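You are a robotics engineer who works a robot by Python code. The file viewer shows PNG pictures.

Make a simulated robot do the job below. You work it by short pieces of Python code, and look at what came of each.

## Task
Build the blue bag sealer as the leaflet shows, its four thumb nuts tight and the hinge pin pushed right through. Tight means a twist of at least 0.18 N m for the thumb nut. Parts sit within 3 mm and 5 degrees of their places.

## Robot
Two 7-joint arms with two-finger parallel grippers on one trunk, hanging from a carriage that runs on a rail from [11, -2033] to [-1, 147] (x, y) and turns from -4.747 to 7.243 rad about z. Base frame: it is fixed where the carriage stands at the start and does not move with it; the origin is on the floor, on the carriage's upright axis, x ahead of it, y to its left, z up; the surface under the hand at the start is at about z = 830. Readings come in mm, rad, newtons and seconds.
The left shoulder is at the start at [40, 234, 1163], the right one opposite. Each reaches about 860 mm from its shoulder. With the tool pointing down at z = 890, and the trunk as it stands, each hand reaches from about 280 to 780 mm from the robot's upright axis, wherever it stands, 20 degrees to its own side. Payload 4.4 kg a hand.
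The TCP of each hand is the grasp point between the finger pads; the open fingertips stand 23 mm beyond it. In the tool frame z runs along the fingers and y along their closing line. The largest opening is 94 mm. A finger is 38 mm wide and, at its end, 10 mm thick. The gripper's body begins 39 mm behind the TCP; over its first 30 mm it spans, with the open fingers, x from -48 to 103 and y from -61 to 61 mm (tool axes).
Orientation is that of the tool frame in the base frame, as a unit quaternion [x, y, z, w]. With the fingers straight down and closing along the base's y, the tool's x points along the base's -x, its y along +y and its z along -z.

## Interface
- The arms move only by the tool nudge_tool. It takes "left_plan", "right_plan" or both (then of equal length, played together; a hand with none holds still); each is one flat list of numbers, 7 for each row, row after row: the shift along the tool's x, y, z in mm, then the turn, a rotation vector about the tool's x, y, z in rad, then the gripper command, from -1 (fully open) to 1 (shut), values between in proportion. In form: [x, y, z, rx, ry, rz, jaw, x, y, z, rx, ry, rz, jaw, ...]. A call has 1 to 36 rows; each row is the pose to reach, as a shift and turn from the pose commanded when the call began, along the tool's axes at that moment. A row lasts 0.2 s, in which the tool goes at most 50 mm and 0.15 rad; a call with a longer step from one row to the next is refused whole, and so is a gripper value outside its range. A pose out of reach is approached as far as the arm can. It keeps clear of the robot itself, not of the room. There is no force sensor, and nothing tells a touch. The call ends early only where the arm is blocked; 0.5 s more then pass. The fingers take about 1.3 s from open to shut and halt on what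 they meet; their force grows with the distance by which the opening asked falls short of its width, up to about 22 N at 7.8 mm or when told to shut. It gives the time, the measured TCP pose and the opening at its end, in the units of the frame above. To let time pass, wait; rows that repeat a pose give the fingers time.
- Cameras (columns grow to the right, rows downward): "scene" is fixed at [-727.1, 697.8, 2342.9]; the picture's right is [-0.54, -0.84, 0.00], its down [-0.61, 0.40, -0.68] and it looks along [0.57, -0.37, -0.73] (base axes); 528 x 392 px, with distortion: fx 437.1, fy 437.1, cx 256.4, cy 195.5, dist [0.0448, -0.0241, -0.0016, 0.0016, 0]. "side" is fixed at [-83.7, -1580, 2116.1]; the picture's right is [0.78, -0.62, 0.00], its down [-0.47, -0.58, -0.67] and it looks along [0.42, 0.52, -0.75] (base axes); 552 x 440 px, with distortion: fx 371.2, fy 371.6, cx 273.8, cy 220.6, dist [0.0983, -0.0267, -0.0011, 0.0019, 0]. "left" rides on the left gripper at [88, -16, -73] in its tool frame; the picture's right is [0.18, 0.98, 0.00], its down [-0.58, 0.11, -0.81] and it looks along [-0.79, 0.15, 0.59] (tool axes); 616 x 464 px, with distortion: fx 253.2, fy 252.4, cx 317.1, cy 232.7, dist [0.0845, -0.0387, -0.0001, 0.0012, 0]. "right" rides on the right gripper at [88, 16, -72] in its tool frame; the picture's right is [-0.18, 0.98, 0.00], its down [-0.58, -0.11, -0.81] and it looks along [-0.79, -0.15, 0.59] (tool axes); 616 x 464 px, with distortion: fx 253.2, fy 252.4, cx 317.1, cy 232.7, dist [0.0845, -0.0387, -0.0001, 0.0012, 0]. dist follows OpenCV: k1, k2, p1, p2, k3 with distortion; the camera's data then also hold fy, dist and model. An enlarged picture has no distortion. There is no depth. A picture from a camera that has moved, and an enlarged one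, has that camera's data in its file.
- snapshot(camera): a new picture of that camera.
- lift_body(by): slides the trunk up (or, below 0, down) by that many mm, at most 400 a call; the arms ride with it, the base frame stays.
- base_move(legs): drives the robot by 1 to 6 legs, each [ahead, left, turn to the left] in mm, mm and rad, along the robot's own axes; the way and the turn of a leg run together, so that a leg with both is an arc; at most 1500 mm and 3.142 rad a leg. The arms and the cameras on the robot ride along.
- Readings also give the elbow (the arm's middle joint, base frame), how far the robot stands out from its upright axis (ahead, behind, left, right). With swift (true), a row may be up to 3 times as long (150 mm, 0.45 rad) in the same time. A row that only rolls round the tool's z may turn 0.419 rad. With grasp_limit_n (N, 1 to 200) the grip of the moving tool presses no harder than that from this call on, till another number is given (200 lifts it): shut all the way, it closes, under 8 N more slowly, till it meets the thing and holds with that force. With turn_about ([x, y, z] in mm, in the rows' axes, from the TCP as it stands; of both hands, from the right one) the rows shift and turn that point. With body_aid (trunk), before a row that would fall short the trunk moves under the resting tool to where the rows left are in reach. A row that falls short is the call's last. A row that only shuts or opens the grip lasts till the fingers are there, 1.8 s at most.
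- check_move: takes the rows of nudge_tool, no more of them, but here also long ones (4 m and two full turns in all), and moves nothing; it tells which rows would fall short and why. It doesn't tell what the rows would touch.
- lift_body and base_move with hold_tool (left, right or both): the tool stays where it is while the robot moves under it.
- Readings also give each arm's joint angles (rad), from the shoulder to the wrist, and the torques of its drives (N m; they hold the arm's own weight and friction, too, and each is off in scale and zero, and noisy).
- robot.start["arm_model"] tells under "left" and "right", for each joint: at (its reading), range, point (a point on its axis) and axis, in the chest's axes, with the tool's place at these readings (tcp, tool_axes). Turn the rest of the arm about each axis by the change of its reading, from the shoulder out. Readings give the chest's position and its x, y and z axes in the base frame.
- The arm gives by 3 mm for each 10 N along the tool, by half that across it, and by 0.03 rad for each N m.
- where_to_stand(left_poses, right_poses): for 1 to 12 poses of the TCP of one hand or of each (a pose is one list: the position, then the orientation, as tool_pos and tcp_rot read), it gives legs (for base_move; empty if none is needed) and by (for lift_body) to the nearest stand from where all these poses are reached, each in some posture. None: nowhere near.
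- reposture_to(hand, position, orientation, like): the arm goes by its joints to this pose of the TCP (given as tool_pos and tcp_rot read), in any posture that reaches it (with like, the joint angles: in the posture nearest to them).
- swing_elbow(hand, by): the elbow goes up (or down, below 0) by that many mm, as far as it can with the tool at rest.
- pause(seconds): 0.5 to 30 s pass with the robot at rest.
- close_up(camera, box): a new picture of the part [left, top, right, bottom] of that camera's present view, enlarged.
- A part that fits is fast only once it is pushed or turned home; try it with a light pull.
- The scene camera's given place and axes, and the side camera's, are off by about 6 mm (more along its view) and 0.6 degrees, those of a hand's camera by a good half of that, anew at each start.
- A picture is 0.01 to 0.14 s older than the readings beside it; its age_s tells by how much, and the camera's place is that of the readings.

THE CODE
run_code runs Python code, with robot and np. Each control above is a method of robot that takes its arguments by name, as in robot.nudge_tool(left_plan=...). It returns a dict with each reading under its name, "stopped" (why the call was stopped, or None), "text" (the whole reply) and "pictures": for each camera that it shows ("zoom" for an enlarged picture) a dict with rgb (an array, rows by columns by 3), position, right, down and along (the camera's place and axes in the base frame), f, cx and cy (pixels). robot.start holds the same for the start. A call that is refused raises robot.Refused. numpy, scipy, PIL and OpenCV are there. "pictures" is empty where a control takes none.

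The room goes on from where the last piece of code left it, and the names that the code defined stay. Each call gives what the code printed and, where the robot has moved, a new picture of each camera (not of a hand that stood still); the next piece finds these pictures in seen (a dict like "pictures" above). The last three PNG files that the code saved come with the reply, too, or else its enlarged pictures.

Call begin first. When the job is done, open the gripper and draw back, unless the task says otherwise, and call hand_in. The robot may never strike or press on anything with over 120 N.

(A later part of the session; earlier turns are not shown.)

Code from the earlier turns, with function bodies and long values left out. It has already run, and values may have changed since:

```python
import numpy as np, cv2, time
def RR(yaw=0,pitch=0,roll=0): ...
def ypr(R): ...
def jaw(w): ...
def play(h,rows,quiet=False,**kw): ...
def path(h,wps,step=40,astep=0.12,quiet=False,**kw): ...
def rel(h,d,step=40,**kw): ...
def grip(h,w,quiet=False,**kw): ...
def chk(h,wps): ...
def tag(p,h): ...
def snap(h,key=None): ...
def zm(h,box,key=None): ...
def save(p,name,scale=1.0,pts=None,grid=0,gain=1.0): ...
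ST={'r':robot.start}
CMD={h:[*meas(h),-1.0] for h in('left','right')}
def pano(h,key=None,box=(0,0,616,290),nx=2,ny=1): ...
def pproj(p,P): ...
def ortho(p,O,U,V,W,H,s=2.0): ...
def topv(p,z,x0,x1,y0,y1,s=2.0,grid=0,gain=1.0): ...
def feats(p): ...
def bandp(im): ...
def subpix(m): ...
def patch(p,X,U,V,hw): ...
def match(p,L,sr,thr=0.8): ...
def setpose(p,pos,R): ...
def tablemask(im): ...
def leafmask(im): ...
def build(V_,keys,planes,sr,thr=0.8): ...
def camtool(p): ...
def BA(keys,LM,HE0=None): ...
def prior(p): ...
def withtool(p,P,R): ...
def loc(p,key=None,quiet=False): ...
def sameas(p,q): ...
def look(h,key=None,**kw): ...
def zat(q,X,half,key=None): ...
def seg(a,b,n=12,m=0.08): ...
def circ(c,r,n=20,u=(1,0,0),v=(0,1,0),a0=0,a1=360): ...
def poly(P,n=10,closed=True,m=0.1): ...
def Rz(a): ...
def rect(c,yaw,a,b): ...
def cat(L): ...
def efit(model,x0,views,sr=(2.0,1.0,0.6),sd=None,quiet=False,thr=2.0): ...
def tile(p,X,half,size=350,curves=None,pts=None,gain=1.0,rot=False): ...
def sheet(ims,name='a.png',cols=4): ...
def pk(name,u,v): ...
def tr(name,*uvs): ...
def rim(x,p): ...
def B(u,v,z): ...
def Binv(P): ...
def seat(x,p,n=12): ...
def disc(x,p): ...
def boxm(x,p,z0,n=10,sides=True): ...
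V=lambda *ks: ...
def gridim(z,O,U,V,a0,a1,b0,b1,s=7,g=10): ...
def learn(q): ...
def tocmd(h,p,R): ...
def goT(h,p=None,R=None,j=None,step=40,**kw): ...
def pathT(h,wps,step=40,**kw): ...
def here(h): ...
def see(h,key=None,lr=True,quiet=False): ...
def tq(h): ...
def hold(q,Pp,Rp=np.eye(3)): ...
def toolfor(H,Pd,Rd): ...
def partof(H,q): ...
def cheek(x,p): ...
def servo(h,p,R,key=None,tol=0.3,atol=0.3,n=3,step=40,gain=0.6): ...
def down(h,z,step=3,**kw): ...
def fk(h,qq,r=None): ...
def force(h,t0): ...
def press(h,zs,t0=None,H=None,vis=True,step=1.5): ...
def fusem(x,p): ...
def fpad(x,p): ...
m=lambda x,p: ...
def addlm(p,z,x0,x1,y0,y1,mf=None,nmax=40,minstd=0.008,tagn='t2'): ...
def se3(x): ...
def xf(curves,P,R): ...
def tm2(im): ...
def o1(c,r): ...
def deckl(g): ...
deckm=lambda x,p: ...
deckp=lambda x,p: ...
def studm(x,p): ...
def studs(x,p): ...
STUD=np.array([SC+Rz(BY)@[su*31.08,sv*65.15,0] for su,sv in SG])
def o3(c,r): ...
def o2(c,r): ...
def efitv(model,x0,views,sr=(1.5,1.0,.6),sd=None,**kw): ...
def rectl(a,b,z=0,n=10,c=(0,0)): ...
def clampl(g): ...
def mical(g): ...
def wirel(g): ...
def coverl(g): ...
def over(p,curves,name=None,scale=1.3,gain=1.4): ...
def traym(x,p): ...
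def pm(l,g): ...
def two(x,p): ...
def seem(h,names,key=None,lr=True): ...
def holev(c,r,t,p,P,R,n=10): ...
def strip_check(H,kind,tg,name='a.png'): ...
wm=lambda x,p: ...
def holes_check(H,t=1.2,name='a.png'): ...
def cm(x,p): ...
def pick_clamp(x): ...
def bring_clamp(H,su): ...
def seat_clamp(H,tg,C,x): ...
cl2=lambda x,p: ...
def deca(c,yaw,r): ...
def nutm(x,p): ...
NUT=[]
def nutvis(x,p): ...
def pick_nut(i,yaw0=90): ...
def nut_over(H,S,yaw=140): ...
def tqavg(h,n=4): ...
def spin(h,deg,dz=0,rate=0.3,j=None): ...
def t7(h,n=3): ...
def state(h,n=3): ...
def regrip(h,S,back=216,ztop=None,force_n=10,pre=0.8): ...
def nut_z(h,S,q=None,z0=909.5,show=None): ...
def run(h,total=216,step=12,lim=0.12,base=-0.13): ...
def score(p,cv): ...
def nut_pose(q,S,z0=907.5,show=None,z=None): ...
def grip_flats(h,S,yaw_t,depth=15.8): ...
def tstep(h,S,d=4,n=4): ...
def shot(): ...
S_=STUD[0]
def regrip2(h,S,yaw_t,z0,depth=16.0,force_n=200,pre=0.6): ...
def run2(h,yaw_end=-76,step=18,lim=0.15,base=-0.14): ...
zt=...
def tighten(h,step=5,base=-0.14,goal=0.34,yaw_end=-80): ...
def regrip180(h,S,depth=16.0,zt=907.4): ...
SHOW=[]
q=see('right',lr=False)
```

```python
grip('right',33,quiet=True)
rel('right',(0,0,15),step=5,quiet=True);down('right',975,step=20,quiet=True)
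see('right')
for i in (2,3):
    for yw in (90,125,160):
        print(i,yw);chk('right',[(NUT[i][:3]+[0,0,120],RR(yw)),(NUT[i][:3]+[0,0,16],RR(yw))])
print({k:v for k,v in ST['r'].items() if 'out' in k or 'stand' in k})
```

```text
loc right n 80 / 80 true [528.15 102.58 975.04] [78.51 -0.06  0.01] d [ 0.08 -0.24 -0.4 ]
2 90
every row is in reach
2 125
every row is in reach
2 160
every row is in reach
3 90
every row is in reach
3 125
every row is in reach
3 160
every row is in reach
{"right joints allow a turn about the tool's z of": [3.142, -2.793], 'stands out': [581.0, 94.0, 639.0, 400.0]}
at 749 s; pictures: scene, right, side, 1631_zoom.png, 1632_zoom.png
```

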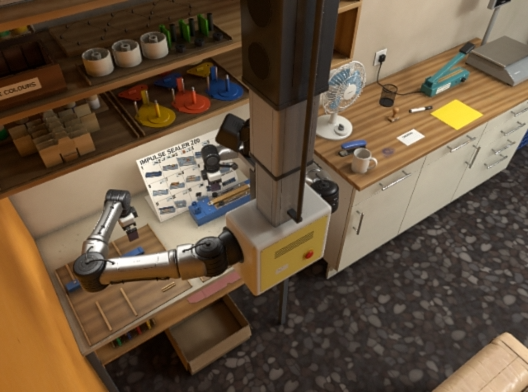

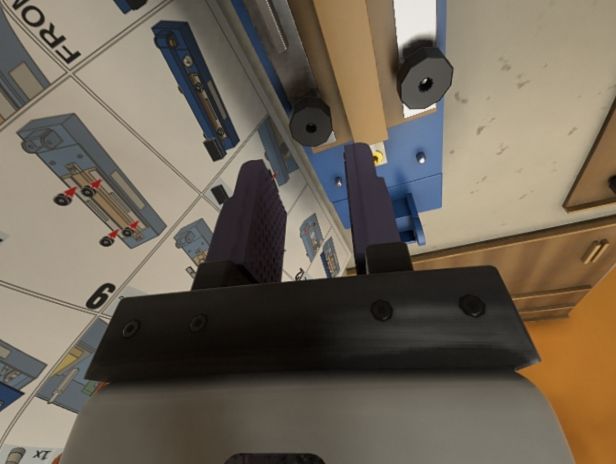

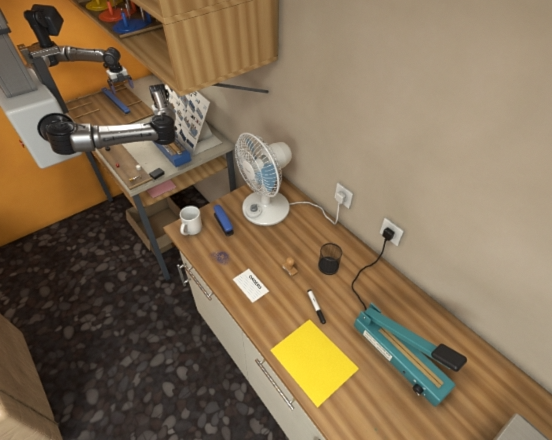

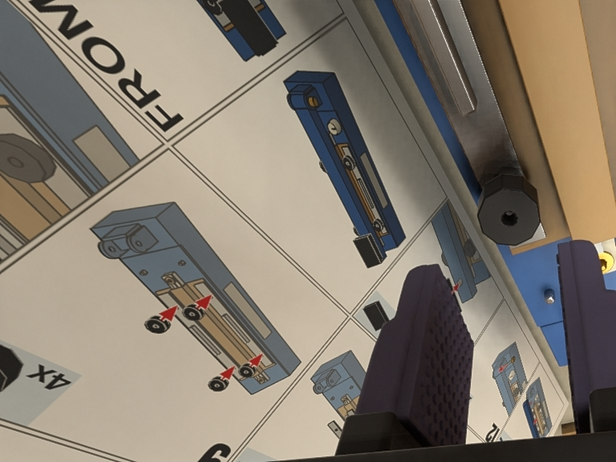

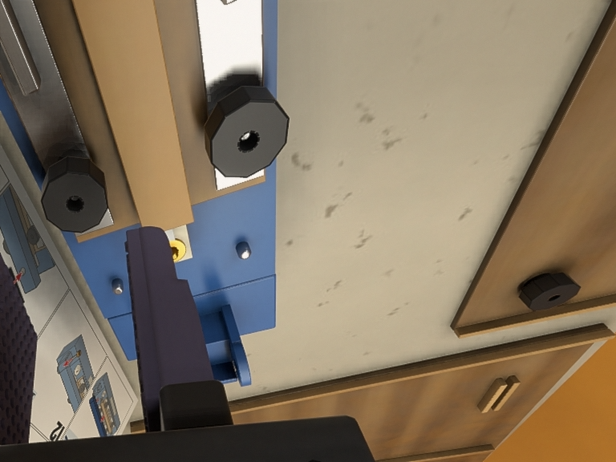

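```python
goT('right',(NUT[2][0],NUT[2][1],975),RR(100),jaw(38))
goT('right',(NUT[2][0],NUT[2][1]-10,930),RR(100),quiet=True)
q=see('right','n2')
save(topv(q,845,180,350,180,380,3.5,grid=20,gain=1.5),'a.png')
```

```text
right p [270.6 317.8 975.7] ypr [99.66  0.07  0.09] err [-0.97  0.11  0.39] rot [-0.2  -0.02 -0.43] w 38.6 q [ 1.39 -0.21 -1.61  1.83  1.4  -1.62  0.3 ] elb [ 392.   14. 1126.]
loc right n 12 / 13 true [271.58 308.39 929.86] [99.91 -0.06  0.09] d [-0.65 -0.18 -1.15]
at 752 s; pictures: scene, right, side, a.png
```

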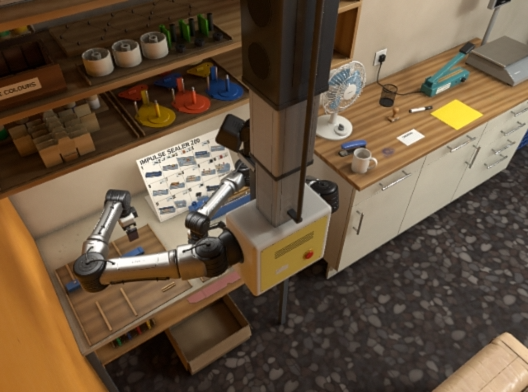

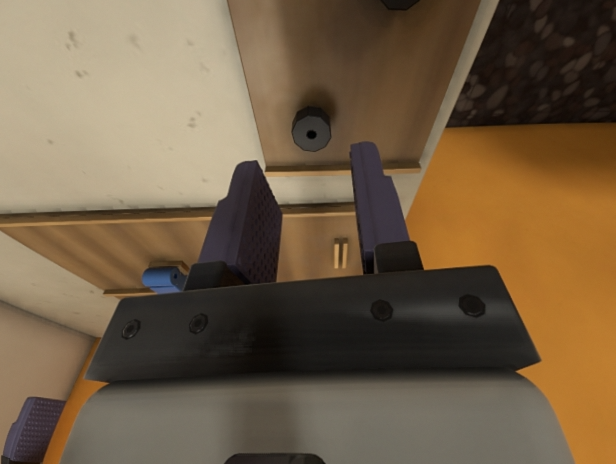

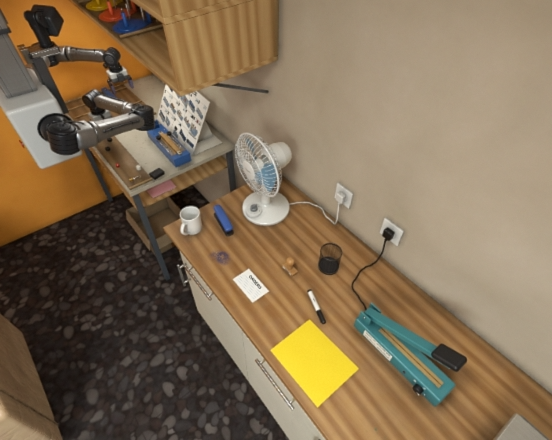

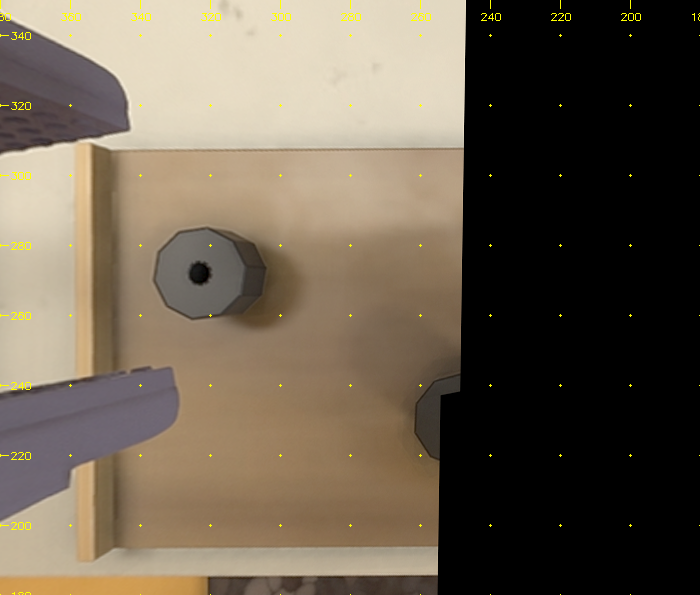

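```python
Hn=pick_nut(2)
S_=STUD[2];print(S_)
Pt,Rn=nut_over(Hn,S_)
q=servo('right',Pt+[0,0,8],Rn,n=3,step=8)
z=zat(q,S_,24)
P,R=partof(Hn,q);print('nut top',P,'stud',S_)
sheet([tile(z,S_+[0,0,8],26,500,[circ(P,2.75,24),circ(P-[0,0,16],2.75,24),circ(S_-[0,0,10.7],3.1,16)],pts=S_,gain=2.0)],'b.png')
```

```text
right p [272.6 318.5 896.7] ypr [99.41  0.16  0.01] err [ 0.64  1.17 -0.46] rot [-0.23 -0.   -0.07] w 38.6 q [ 1.27 -0.21 -1.75  1.76  1.26 -1.52  0.27] elb [ 381.    9. 1083.]
loc right n 12 / 13 true [272.22 318.84 895.49] [99.42  0.04  0.03] d [-0.64  0.26 -0.08]
fit [271.9  318.35 852.71   8.34] n 65 med 0.219 inl 0.86
right p [271.8 316.7 870.1] ypr [98.19 -0.08 -0.09] err [ 0.16 -0.15 -0.28] rot [-0.02 -0.04 -0.21] w 23.2 q [ 1.23 -0.2  -1.78  1.74  1.22 -1.49  0.28] elb [ 380.    8. 1071.]
loc right n 7 / 8 true [271.55 317.87 869.36] [98.18 -0.05 -0.08] d [-0.99  0.67 -0.36]
fit [271.31 317.93 852.71] n 24 med 0.218 inl 0.62
in hand [-0.08  0.26 16.65]
[525.92 -28.03 902.2 ]
right p [526.  -30.1 951.3] ypr [140.01   0.11  -0.04] err [-0.23 -1.19  1.43] rot [-0.09 -0.14 -0.2 ] w 23.2 q [ 1.43  0.66 -1.61  1.75  1.43 -1.47 -1.35] elb [ 354. -302. 1151.]
 servo right n 47 err [ 0.59 -0.86  1.66] [-0.23 -0.13 -0.15]
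 servo right n 54 err [0.29 0.6  0.63] [-0.23 -0.11 -0.13]
 servo right n 53 err [-0.31 -0.24  0.56] [-0.21 -0.17 -0.14]
nut top [525.66 -28.34 926.76] stud [525.92 -28.03 902.2 ]
at 763 s; pictures: scene, right, side, a.png, b.png
```

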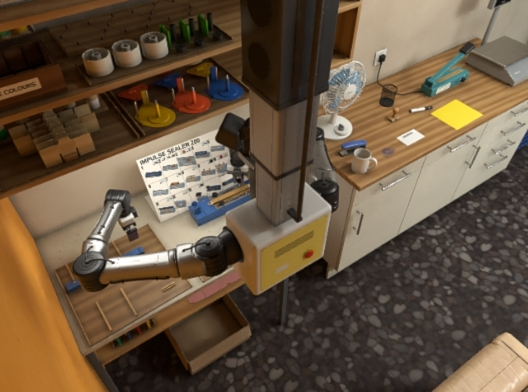

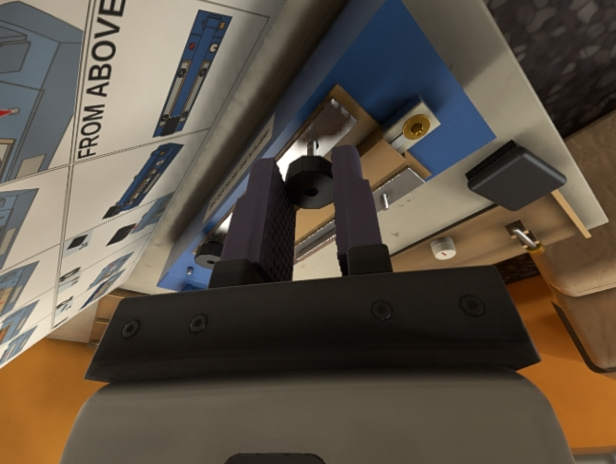

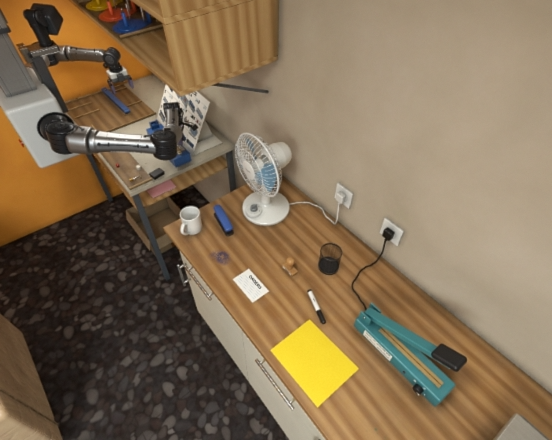

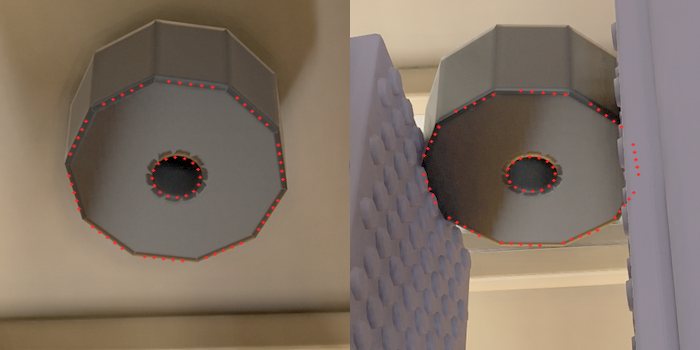

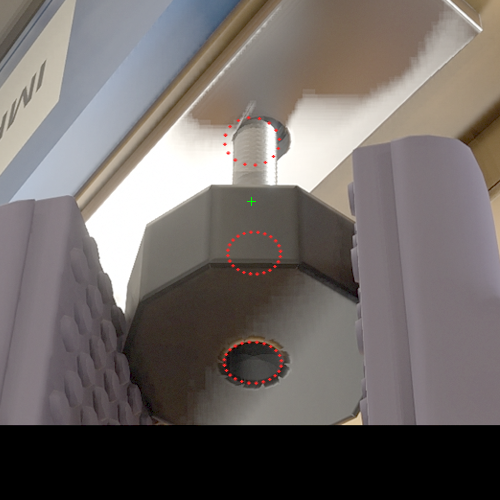

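```python
q=servo('right',Pt+[0,0,2.5]+np.array([-.2,-.15,0]),Rn,n=3,step=3)
t0=press('right',[932,929,927,925.5,924.5,923.7])
q=see('right',lr=False);z=zat(q,S_,24);P,R=partof(Hn,q);print('nut top',P)
sheet([tile(z,S_+[0,0,2],26,500,[circ(P,2.75,24)],gain=2.0)])
```

```text
servo right n 48 err [-0.03 -0.51 -0.6 ] [0.49 0.07 0.33]
 servo right n 51 err [-0.01 -0.26  0.4 ] [ 0.06  0.31 -0.21]
 servo right n 44 err [ 0.54  0.57 -0.78] [ 0.07  0.33 -0.19]
 aim 932.0 read [526.2 -26.9 932.1] true [526.47 -28.   932.32] [139.83  -0.3    0.14] n47 F [ 1.72  0.25 -1.45] w 23.2
 aim 929.0 read [525.3 -27.8 929.3] true [526.4  -27.92 929.21] [139.83  -0.28   0.14] n46 F [ 1.27  0.82 -1.09] w 23.2
 aim 927.0 read [525.4 -28.  925.7] true [526.07 -27.8  926.3 ] [139.82  -0.3    0.18] n41 F [-0.4   0.6  -1.02] w 23.1
 aim 925.5 read [525.4 -28.  925.7] true [526.06 -27.8  926.29] [139.83  -0.29   0.19] n41 F [ 1.65  0.26 -1.28] w 22.9
 aim 924.5 read [525.4 -28.1 925.7] true [526.07 -27.81 926.3 ] [139.83  -0.31   0.15] n44 F [ 2.21  0.56 -2.01] w 22.9
 aim 923.7 read [525.4 -28.1 925.7] true [526.06 -27.81 926.29] [139.83  -0.31   0.13] n42 F [ 2.7   1.66 -5.99] w 22.9
loc right n 42 / 49 true [526.06 -27.82 926.29] [139.83  -0.31   0.13] d [-0.03  0.4   0.97]
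nut top [525.74 -27.93 909.64]
at 768 s; pictures: scene, right, side, a.png
```

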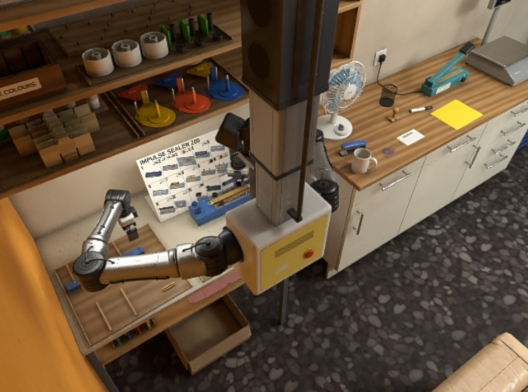

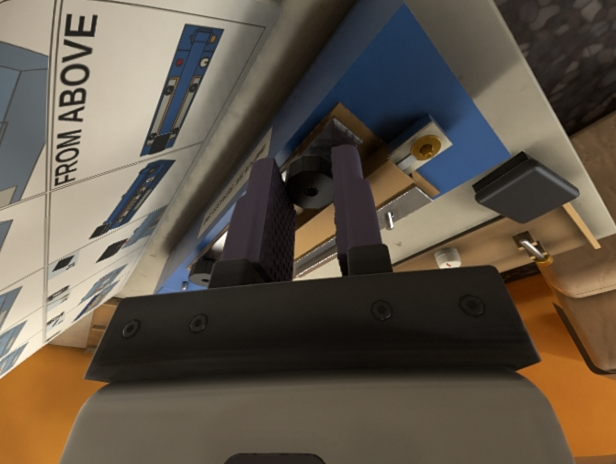

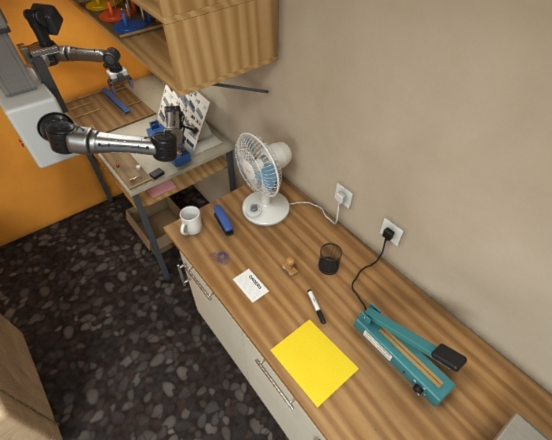

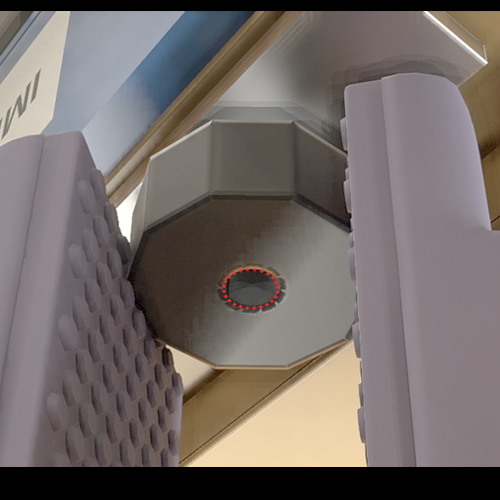

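```python
open('lib15.py','a').write('''
def rundown(h,S,zt=909.65,nmax=8,first=True):
    for k in range(nmax):
        if k or not first:
            grip(h,33,quiet=True);rel(h,(0,0,1.0),quiet=True);spin(h,-180,rate=.41)
            q=see(h,quiet=True);zt,ny=nut_pose(q,S,zt-.35,show=SHOW);e=q['true'][0]-[S[0],S[1],zt+16.1];print(' nut top %.2f'%zt,e)
            if np.abs(e).max()>3.5: raise RuntimeError('check')
            rel(h,-e*[.7,.7,1],quiet=True);grip(h,None,quiet=True,grasp_limit_n=200);rel(h,(0,0,-.6),quiet=True)
        y=ypr(CMD[h][1])[0]
        if run2(h,yaw_end=y-180,step=36 if zt>908.3 else 18,lim=.17): return zt
    return zt
''');exec(open('lib15.py').read())
SHOW=[]
zt=rundown('right',S_,nmax=7)
sheet(SHOW)
```

```text
free [ 0.01  0.09 -0.03 -0.12  0.11] [22.9 22.9 22.9 22.9 22.9]
 nut top 909.53 [ 0.24  0.59 -0.61]
 free [ 0.2   0.09  0.06 -0.03 -0.04] [23.1 23.1 23.1 23.1 23.1]
 nut top 909.13 [-0.14  0.27  0.87]
 free [ 0.09  0.12 -0.01  0.04  0.08] [23.1 23.1 23.1 23.1 23.1]
 nut top 908.76 [ 0.11 -0.67  0.27]
 free [ 0.08 -0.04  0.02  0.11  0.12] [23. 23. 23. 23. 23.]
 nut top 908.40 [-0.15 -0.01  0.88]
 free [ 0.13 -0.11  0.    0.06  0.04] [23. 23. 23. 23. 23.]
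 nut top 907.87 [0.16 0.32 0.7 ]
 free [-0.12  0.02  0.05  0.09 -0.01  0.04 -0.05  0.09  0.15  0.04] [22.9 22.9 22.9 22.9 22.9 22.9 22.9 22.9 22.9 22.9]
 nut top 907.61 [-0.06 -0.13  0.93]
 stop [0.16 0.25] [23. 23.] 104.28790936958374
at 837 s; pictures: scene, right, side, a.png
```

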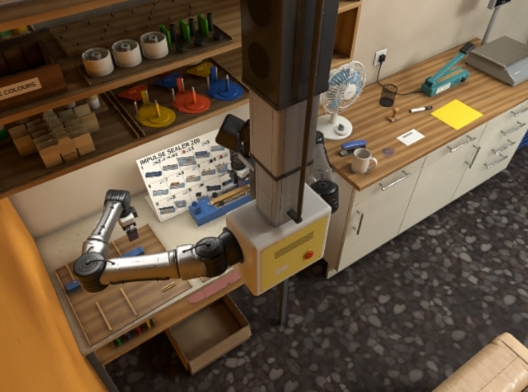

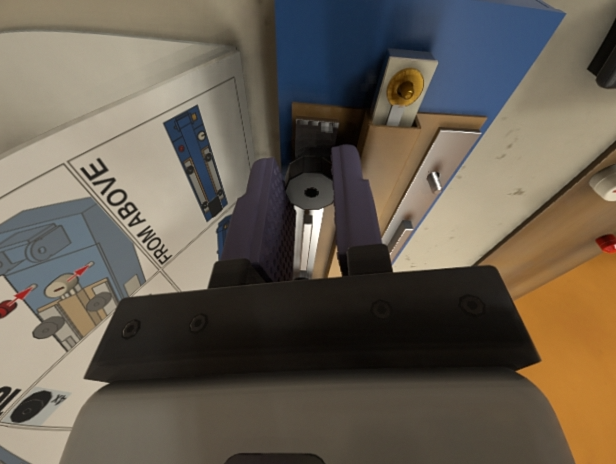

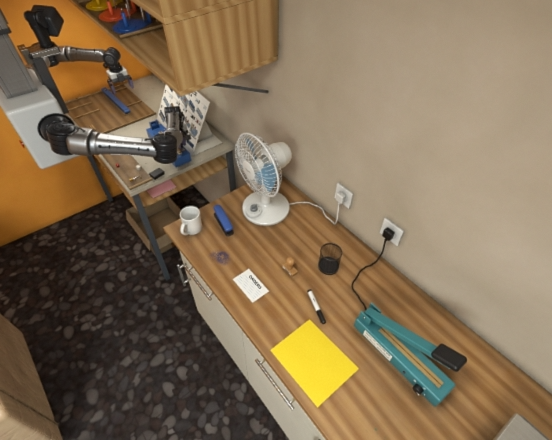

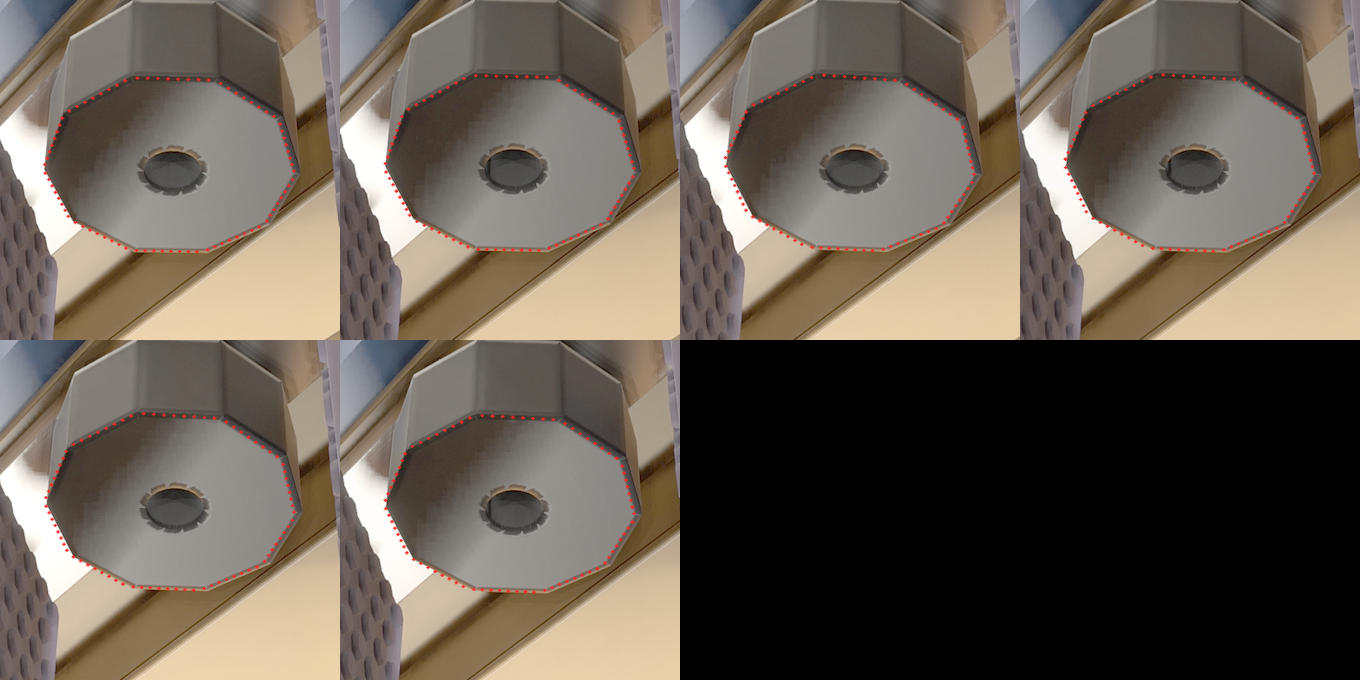

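```python
SHOW=[]
rel('right',(0,0,.4),quiet=True)
tighten('right',step=6)
q=see('right',lr=False);print(nut_pose(q,S_,show=SHOW))
sheet(SHOW)
```

```text
T [0.08 0.23 0.24 0.31 0.14 0.15 0.12 0.32 0.31 0.37 0.16 0.22 0.29 0.09 0.25 0.18 0.37 0.46 0.39] 
 W [23.  23.  23.  23.  23.  23.  23.  23.  23.  23.  23.  23.  23.  23.  23.  23.2 23.2 23.2 23.2] 
 last4 0.35 turned 114 yaw -9.712065975300545
loc right n 24 / 25 true [525.6  -28.32 923.28] [-9.15 -0.16 -0.11] d [ 0.22 -0.38 -0.33]
(np.float64(907.3803307441882), np.float64(15.548630621616251))
at 847 s; pictures: scene, right, side, a.png
```

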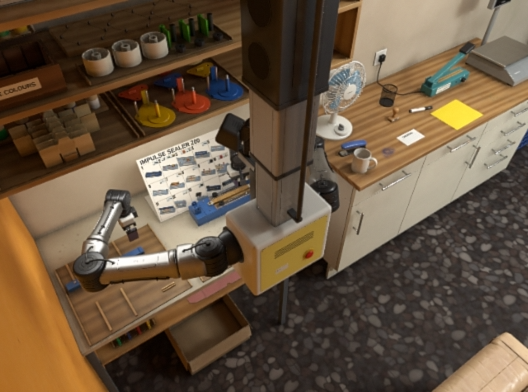

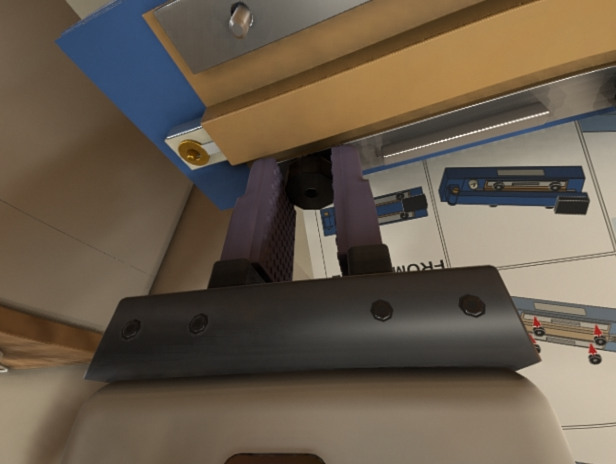

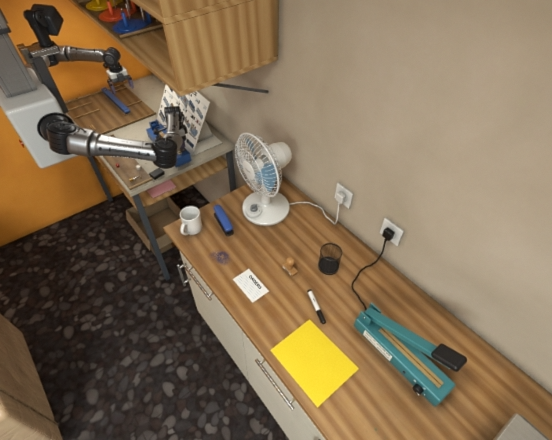

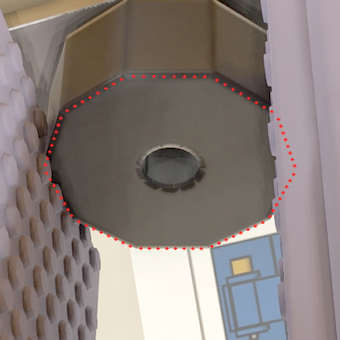

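```python
T=[];W=[]
for k in range(8):
    spin('right',3);T.append(tq('right')[6]+.14);W.append(ST['r']['right_width'])
    if W[-1]>23.5: break
print(np.array(T),np.mean(T),W)
grip('right',33,quiet=True)
rel('right',(0,0,15),step=5,quiet=True);down('right',975,step=20,quiet=True)
see('right')
goT('right',(400,100,975),RR(90),jaw(38),quiet=True)
Hn=pick_nut(3,110)
S_=STUD[3];print(S_)
Pt,Rn=nut_over(Hn,S_)
q=servo('right',Pt+[0,0,8],Rn,n=3,step=8)
z=zat(q,S_,24)
P,R=partof(Hn,q);print('nut top',P,'stud',S_)
sheet([tile(z,S_+[0,0,8],26,500,[circ(P,2.75,24),circ(P-[0,0,16],2.75,24),circ(S_-[0,0,10.7],3.1,16)],pts=S_,gain=2.0)],'b.png')
```

```text
[0.26 0.34 0.24 0.31] 0.28750000000000003 [23.2, 23.2, 23.1, 23.6]
loc right n 28 / 28 true [525.05 -28.46 975.31] [-21.81  -0.11   0.02] d [ 0.29 -0.22 -0.32]
right p [233.3 248.6 896.5] ypr [105.69  -0.16  -0.02] err [ 0.28  0.89 -0.14] rot [-0.11 -0.1  -0.27] w 37.7 q [ 1.25 -0.07 -1.78  2.05  1.21 -1.55  0.31] elb [ 388.  -39. 1073.]
loc right n 15 / 15 true [232.89 248.31 896.35] [105.79  -0.2    0.05] d [-0.4   0.28 -0.64]
fit [231.9  247.74 853.01  14.59] n 65 med 0.186 inl 0.75
right p [231.8 247.9 870.1] ypr [104.7   -0.16  -0.02] err [-0.23  0.76  0.8 ] rot [ 0.07  0.   -0.05] w 24.2 q [ 1.21 -0.07 -1.83  2.02  1.15 -1.52  0.32] elb [ 387.  -43. 1057.]
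loc right n 10 / 10 true [231.33 247.75 868.51] [104.72  -0.15   0.05] d [-0.86  0.45 -1.05]
fit [231.11 247.15 853.01] n 20 med 0.043 inl 1.0
in hand [ 0.56  0.35 15.5 ]
[463.78 -26.84 902.2 ]
right p [465.1 -27.3 949.7] ypr [139.87   0.33   0.24] err [ 0.83 -0.49  1.21] rot [-0.36 -0.03 -0.16] w 24.2 q [ 1.42  0.73 -1.63  1.97  1.39 -1.47 -1.19] elb [ 334. -323. 1150.]
 servo right n 49 err [ 0.88 -0.3   0.7 ] [-0.43 -0.16 -0.09]
 servo right n 54 err [ 0.28 -0.2   0.75] [ 0.19  0.01 -0.1 ]
nut top [464.05 -26.99 926.94] stud [463.78 -26.84 902.2 ]
at 868 s; pictures: scene, right, side, a.png, b.png
```

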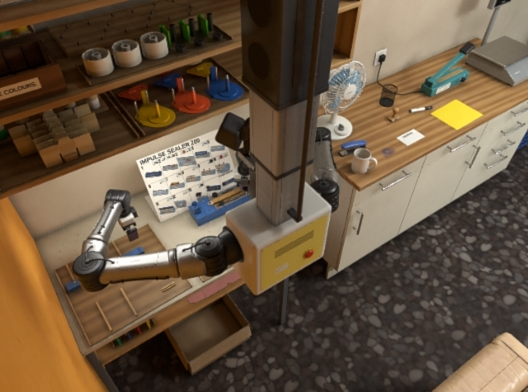

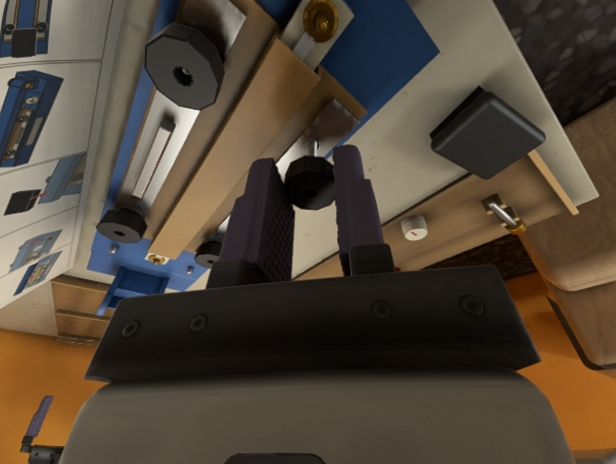

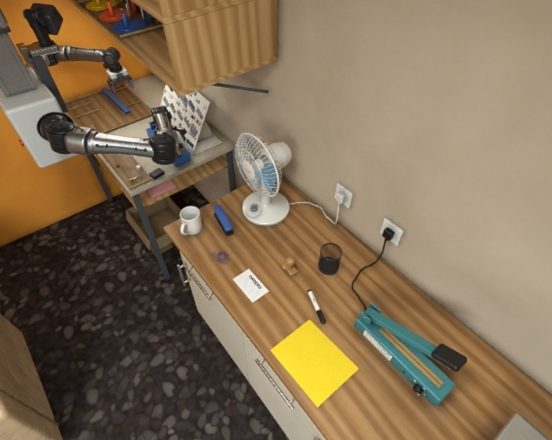

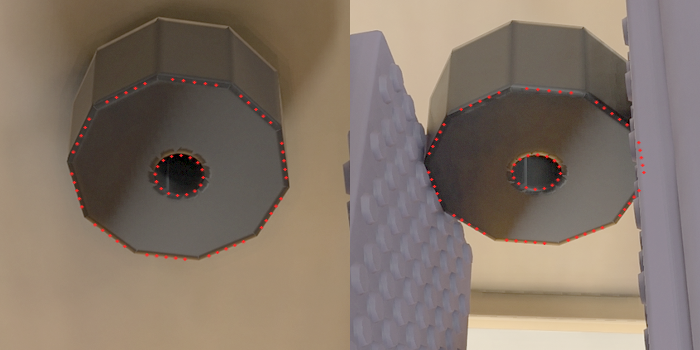

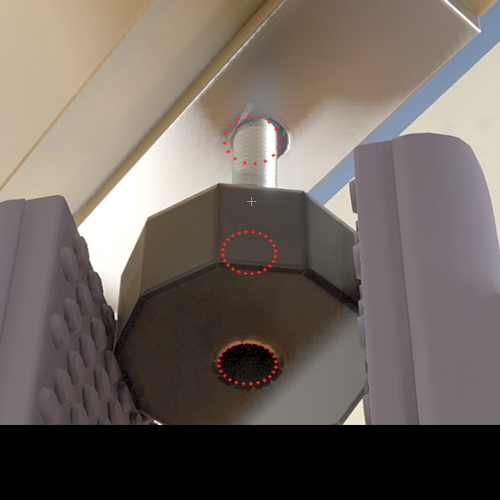

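```python
q=servo('right',Pt+[0,0,2.5]+np.array([-.25,-.3,0]),Rn,n=3,step=3)
t0=press('right',[931,928,926,924.5,923.5,922.6])
q=see('right',lr=False);z=zat(q,S_,24);P,R=partof(Hn,q);print('nut top',P)
sheet([tile(z,S_+[0,0,2],26,500,[circ(P,2.75,24)],gain=2.0)])
```

```text
servo right n 44 err [ 0.29  0.37 -0.46] [-0.42 -0.13 -0.09]
 servo right n 46 err [-0.54  0.59  0.67] [-0.07 -0.03 -0.07]
 servo right n 44 err [ 0.25 -0.24 -0.05] [-0.1  -0.07 -0.11]
 aim 931.0 read [463.7 -27.7 931.7] true [463.45 -26.97 931.2 ] [139.9    0.12   0.03] n39 F [-0.49  1.62  1.47] w 24.2
 aim 928.0 read [462.5 -27.4 927.2] true [463.42 -26.86 927.73] [139.89   0.14   0.04] n38 F [0.24 0.52 2.15] w 24.2
 aim 926.0 read [462.6 -26.6 927.2] true [463.38 -26.82 926.59] [139.89   0.15   0.05] n35 F [-0.01  1.   -1.28] w 24.2
 aim 924.5 read [463.6 -26.1 925.9] true [463.35 -26.37 925.53] [139.9    0.12   0.08] n19 F [ 0.41  0.73 -0.96] w 24.2
 aim 923.5 read [463.6 -26.1 925.9] true [463.37 -26.38 925.49] [139.88   0.11   0.07] n21 F [ 1.27  1.82 -5.3 ] w 24.3
 aim 922.6 read [463.6 -26.1 925.9] true [463.42 -26.38 925.52] [139.87   0.1    0.06] n21 F [ 1.48  1.45 -5.58] w 24.3
loc right n 21 / 24 true [463.42 -26.38 925.51] [139.87   0.1    0.06] d [-0.65 -0.17  0.29]
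nut top [463.63 -27.04 910.01]
at 873 s; pictures: scene, right, side, a.png
```

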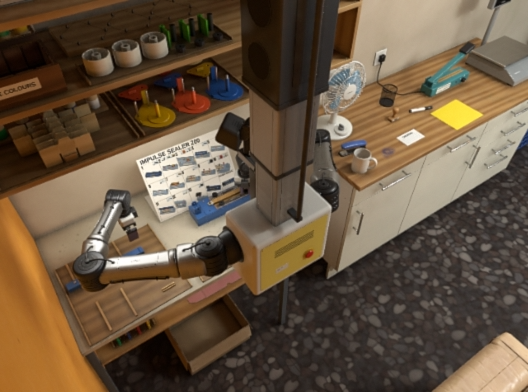

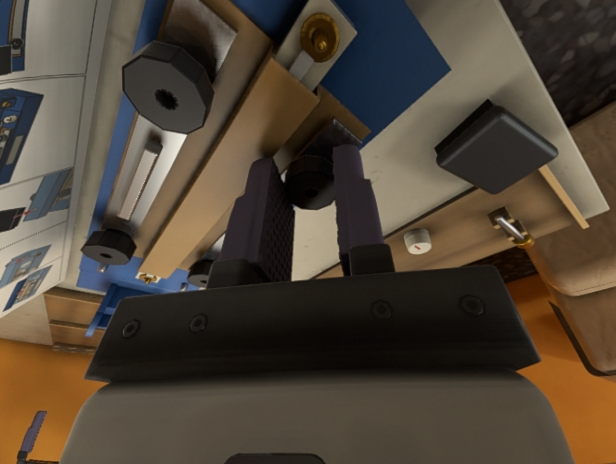

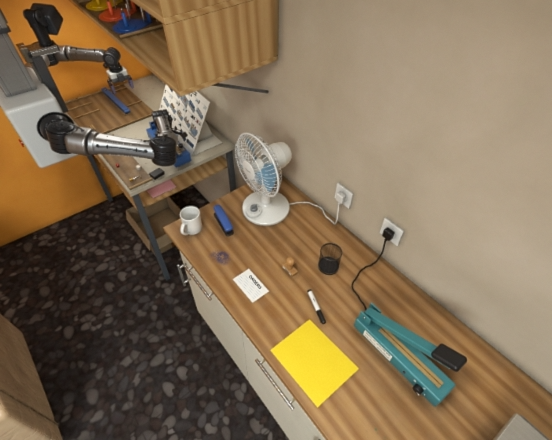

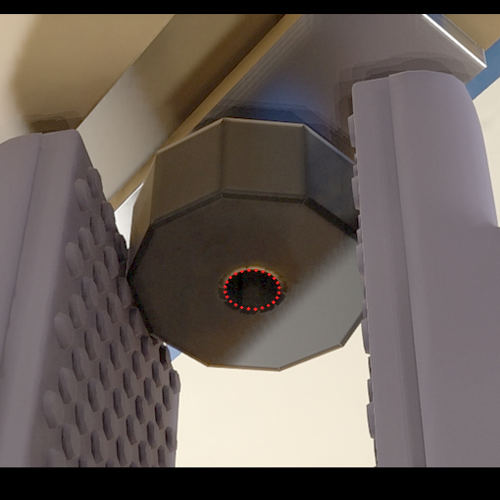

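```python
SHOW=[]
zt=rundown('right',S_,nmax=8)
sheet(SHOW)
```

```text
free [0.1  0.02 0.16 0.08 0.19] [24.2 24.2 24.2 23.9 23. ]
 nut top 909.56 [-0.65 -0.18 -1.85]
 free [ 0.04  0.13 -0.03 -0.08  0.04] [23.1 23.1 23.1 23.1 23.1]
 nut top 909.21 [0.03 0.03 0.23]
 free [0.15 0.16 0.06 0.1  0.02] [23.2 23.2 23.2 23.2 23.2]
 nut top 908.70 [-0.13  0.2   1.52]
 free [0.   0.   0.1  0.03 0.09] [23.1 23.1 23.1 23.1 23.1]
 nut top 908.35 [ 0.38 -0.37  1.26]
 free [0.02 0.11 0.02 0.04 0.13] [23. 23. 23. 23. 23.]
 nut top 907.98 [ 0.05  0.11 -0.25]
 free [0.02 0.   0.08 0.04 0.02 0.01 0.   0.06 0.1  0.13] [22.9 22.9 22.9 22.9 22.9 22.9 22.9 22.9 22.9 22.9]
 nut top 907.64 [-0.26 -0.07  1.42]
 stop [-0.04  0.06  0.2   0.12  0.08  0.31] [23.2 23.2 23.2 23.2 23.2 23.2] 32.12334057108241
at 948 s; pictures: scene, right, side, a.png
```

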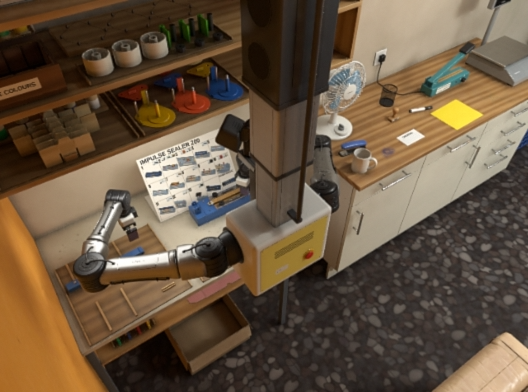

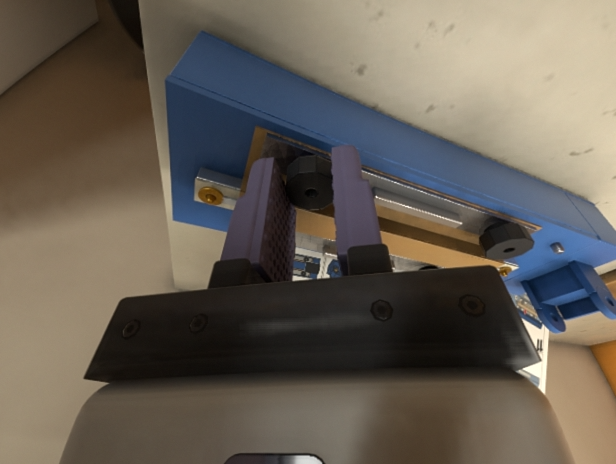

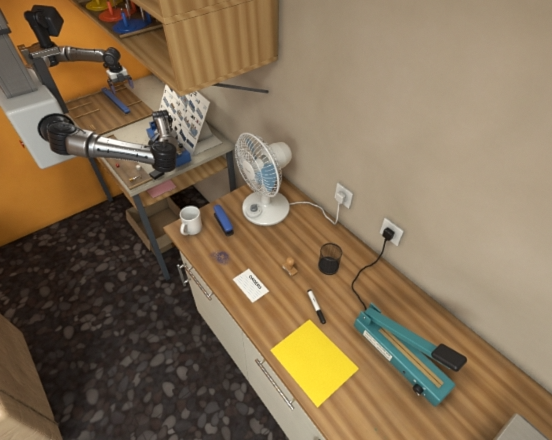

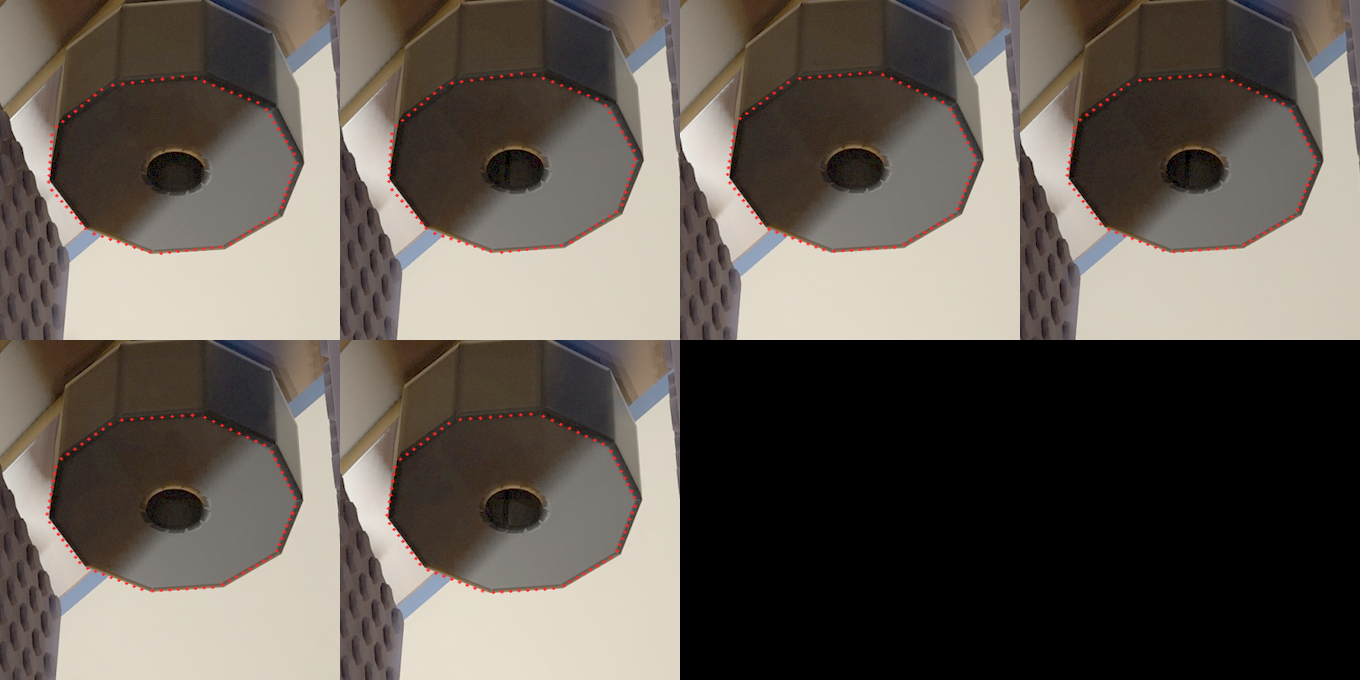

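```python
SHOW=[]
rel('right',(0,0,.4),quiet=True)
tighten('right',step=5,goal=.38)
q=see('right',lr=False);print(nut_pose(q,S_,show=SHOW))
sheet(SHOW)
```

```text
T [0.24 0.36 0.4  0.25 0.22 0.29 0.32 0.35 0.39 0.22 0.3  0.33 0.45 0.34 0.25 0.47] 
 W [23.2 23.2 23.2 23.2 23.2 23.2 23.2 23.2 23.  23.  23.  23.  23.  23.  23.5 23.9] 
 last4 0.38 turned 80 yaw -47.87599061194323
loc right n 29 / 29 true [463.33 -27.07 923.35] [-47.27  -0.09  -0.05] d [-0.25 -0.12 -0.19]
(np.float64(907.3630153320743), np.float64(28.238012264911962))
at 956 s; pictures: scene, right, side, a.png
```

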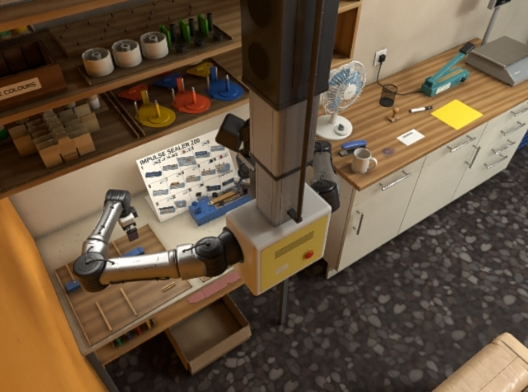

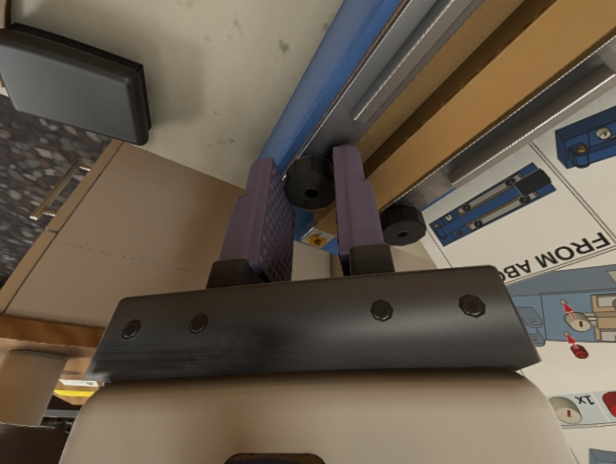

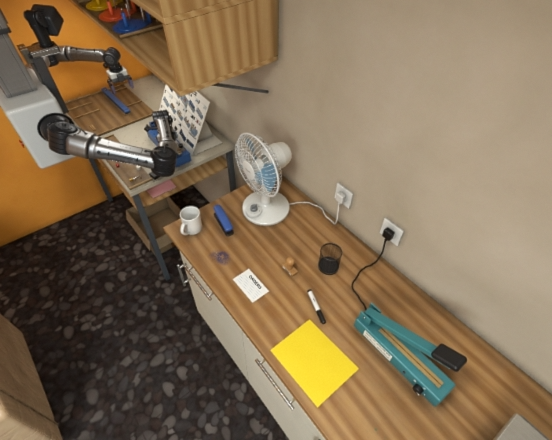

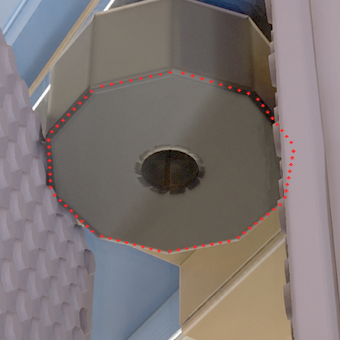

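```python
def leave():
    grip('right',33,quiet=True);rel('right',(0,0,15),step=5,quiet=True);down('right',960,step=20,quiet=True)
def recheck(S,yaw):
    R=RR(yaw);goT('right',(S[0],S[1],960),R,quiet=True)
    servo('right',np.array([S[0],S[1],936]),R,n=2,step=10,tol=.5)
    down('right',923.7,step=4,quiet=True)
    q=see('right',quiet=True);e=q['true'][0]-[S[0],S[1],923.6];rel('right',-e*[.7,.7,1],quiet=True)
    grip('right',None,quiet=True,grasp_limit_n=200);w0=ST['r']['right_width']
    p0=nut_pose(see('right',lr=False,quiet=True),S)
    T=[];W=[]
    for k in range(6):
        spin('right',3);T.append(tq('right')[6]+.14);W.append(ST['r']['right_width'])
        if W[-1]>max(23.5,w0+.3): break
    p1=nut_pose(see('right',lr=False,quiet=True),S,show=SHOW)
    print('w0',w0,'T',np.array(T),'W',W,'nut',np.array(p0),np.array(p1));leave()
SHOW=[]
leave()
recheck(STUD[2],-14)
recheck(STUD[0],82)
recheck(STUD[1],-3)
sheet(SHOW)
```

```text
servo right n 29 err [-0.15  0.   -0.16] [-0.08  0.13 -0.17]
w0 23.2 T [0.43 0.37 0.33 0.21 0.39] W [23.1, 23.1, 23.1, 23.4, 23.7] nut [907.56   7.55] [907.51   1.22]
 servo right n 57 err [ 0.4   0.66 -0.91] [-0.03 -0.12 -0.23]
 servo right n 56 err [-0.81  0.34  0.05] [ 0.01 -0.16  0.31]
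w0 22.9 T [0.32 0.37 0.41 0.22 0.28 0.31] W [22.9, 23.2, 23.2, 23.2, 23.2, 23.2] nut [907.24  27.68] [906.95  10.7 ]
 servo right n 30 err [-0.68 -0.74 -0.03] [ 0.04 -0.07  0.16]
 servo right n 31 err [-0.    0.35  0.04] [ 0.04 -0.11  0.18]
w0 23.2 T [0.33 0.41 0.22 0.37 0.33 0.34] W [23.2, 23.2, 23.2, 23.2, 23.2, 23.6] nut [907.63  30.86] [907.24  14.56]
at 995 s; pictures: scene, right, side, a.png
```

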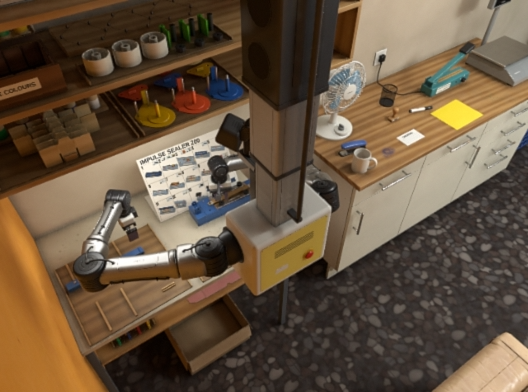

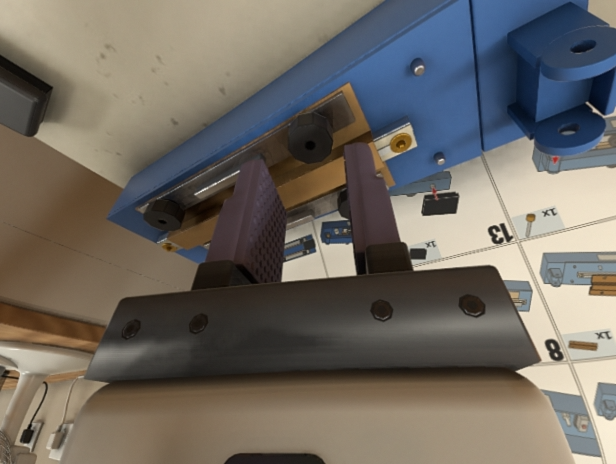

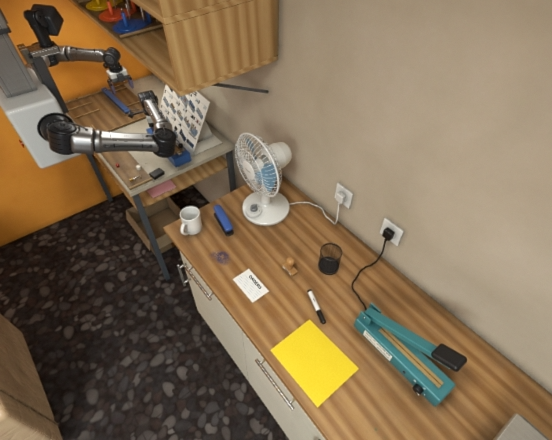

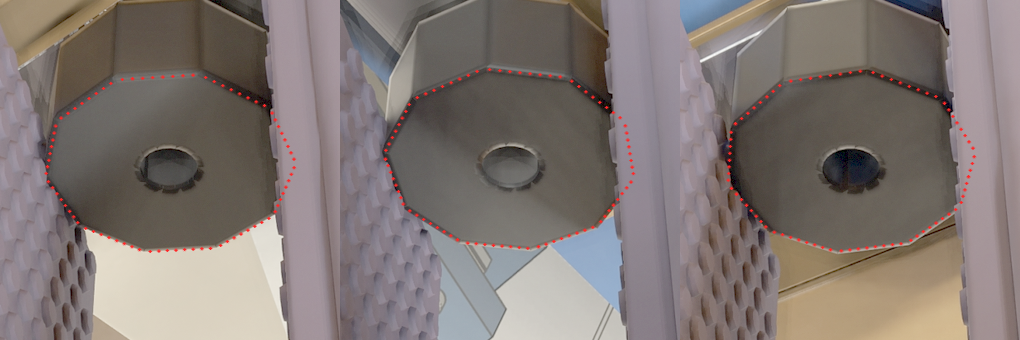

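```python
goT('right',(520,130,1000),RR(0,-15),jaw(94))
q=see('right','lf1')
LN=np.array([-0.867,0.015,0.498]);LP=np.array([595.5,155.8,883.2])
LU=np.cross([0,0,1],LN);LU/=np.linalg.norm(LU);LVv=np.cross(LN,LU)
print(LU,LVv)
if LU[1]>0: LU=-LU
if LVv[2]>0: LVv=-LVv
O=LP-LU*215-LVv*150
save(ortho(q,O,LU,LVv,420,215,3.2),'a.png')
```

```text
right p [ 520.2  129.8 1001. ] ypr [ -0.24 -15.17   0.03] err [0.75 0.07 0.87] rot [-0.25 -0.26 -0.05] w 94.1 q [ 1.38  0.32 -1.44  1.76  1.14 -1.63  1.4 ] elb [ 397. -185. 1132.]
loc right n 81 / 81 true [ 520.79  130.4  1000.89] [ -0.17 -15.18   0.01] d [0.93 0.85 0.59]
[-0.02 -1.    0.  ] [ 0.5  -0.01  0.87]
at 997 s; pictures: scene, right, side, a.png
```

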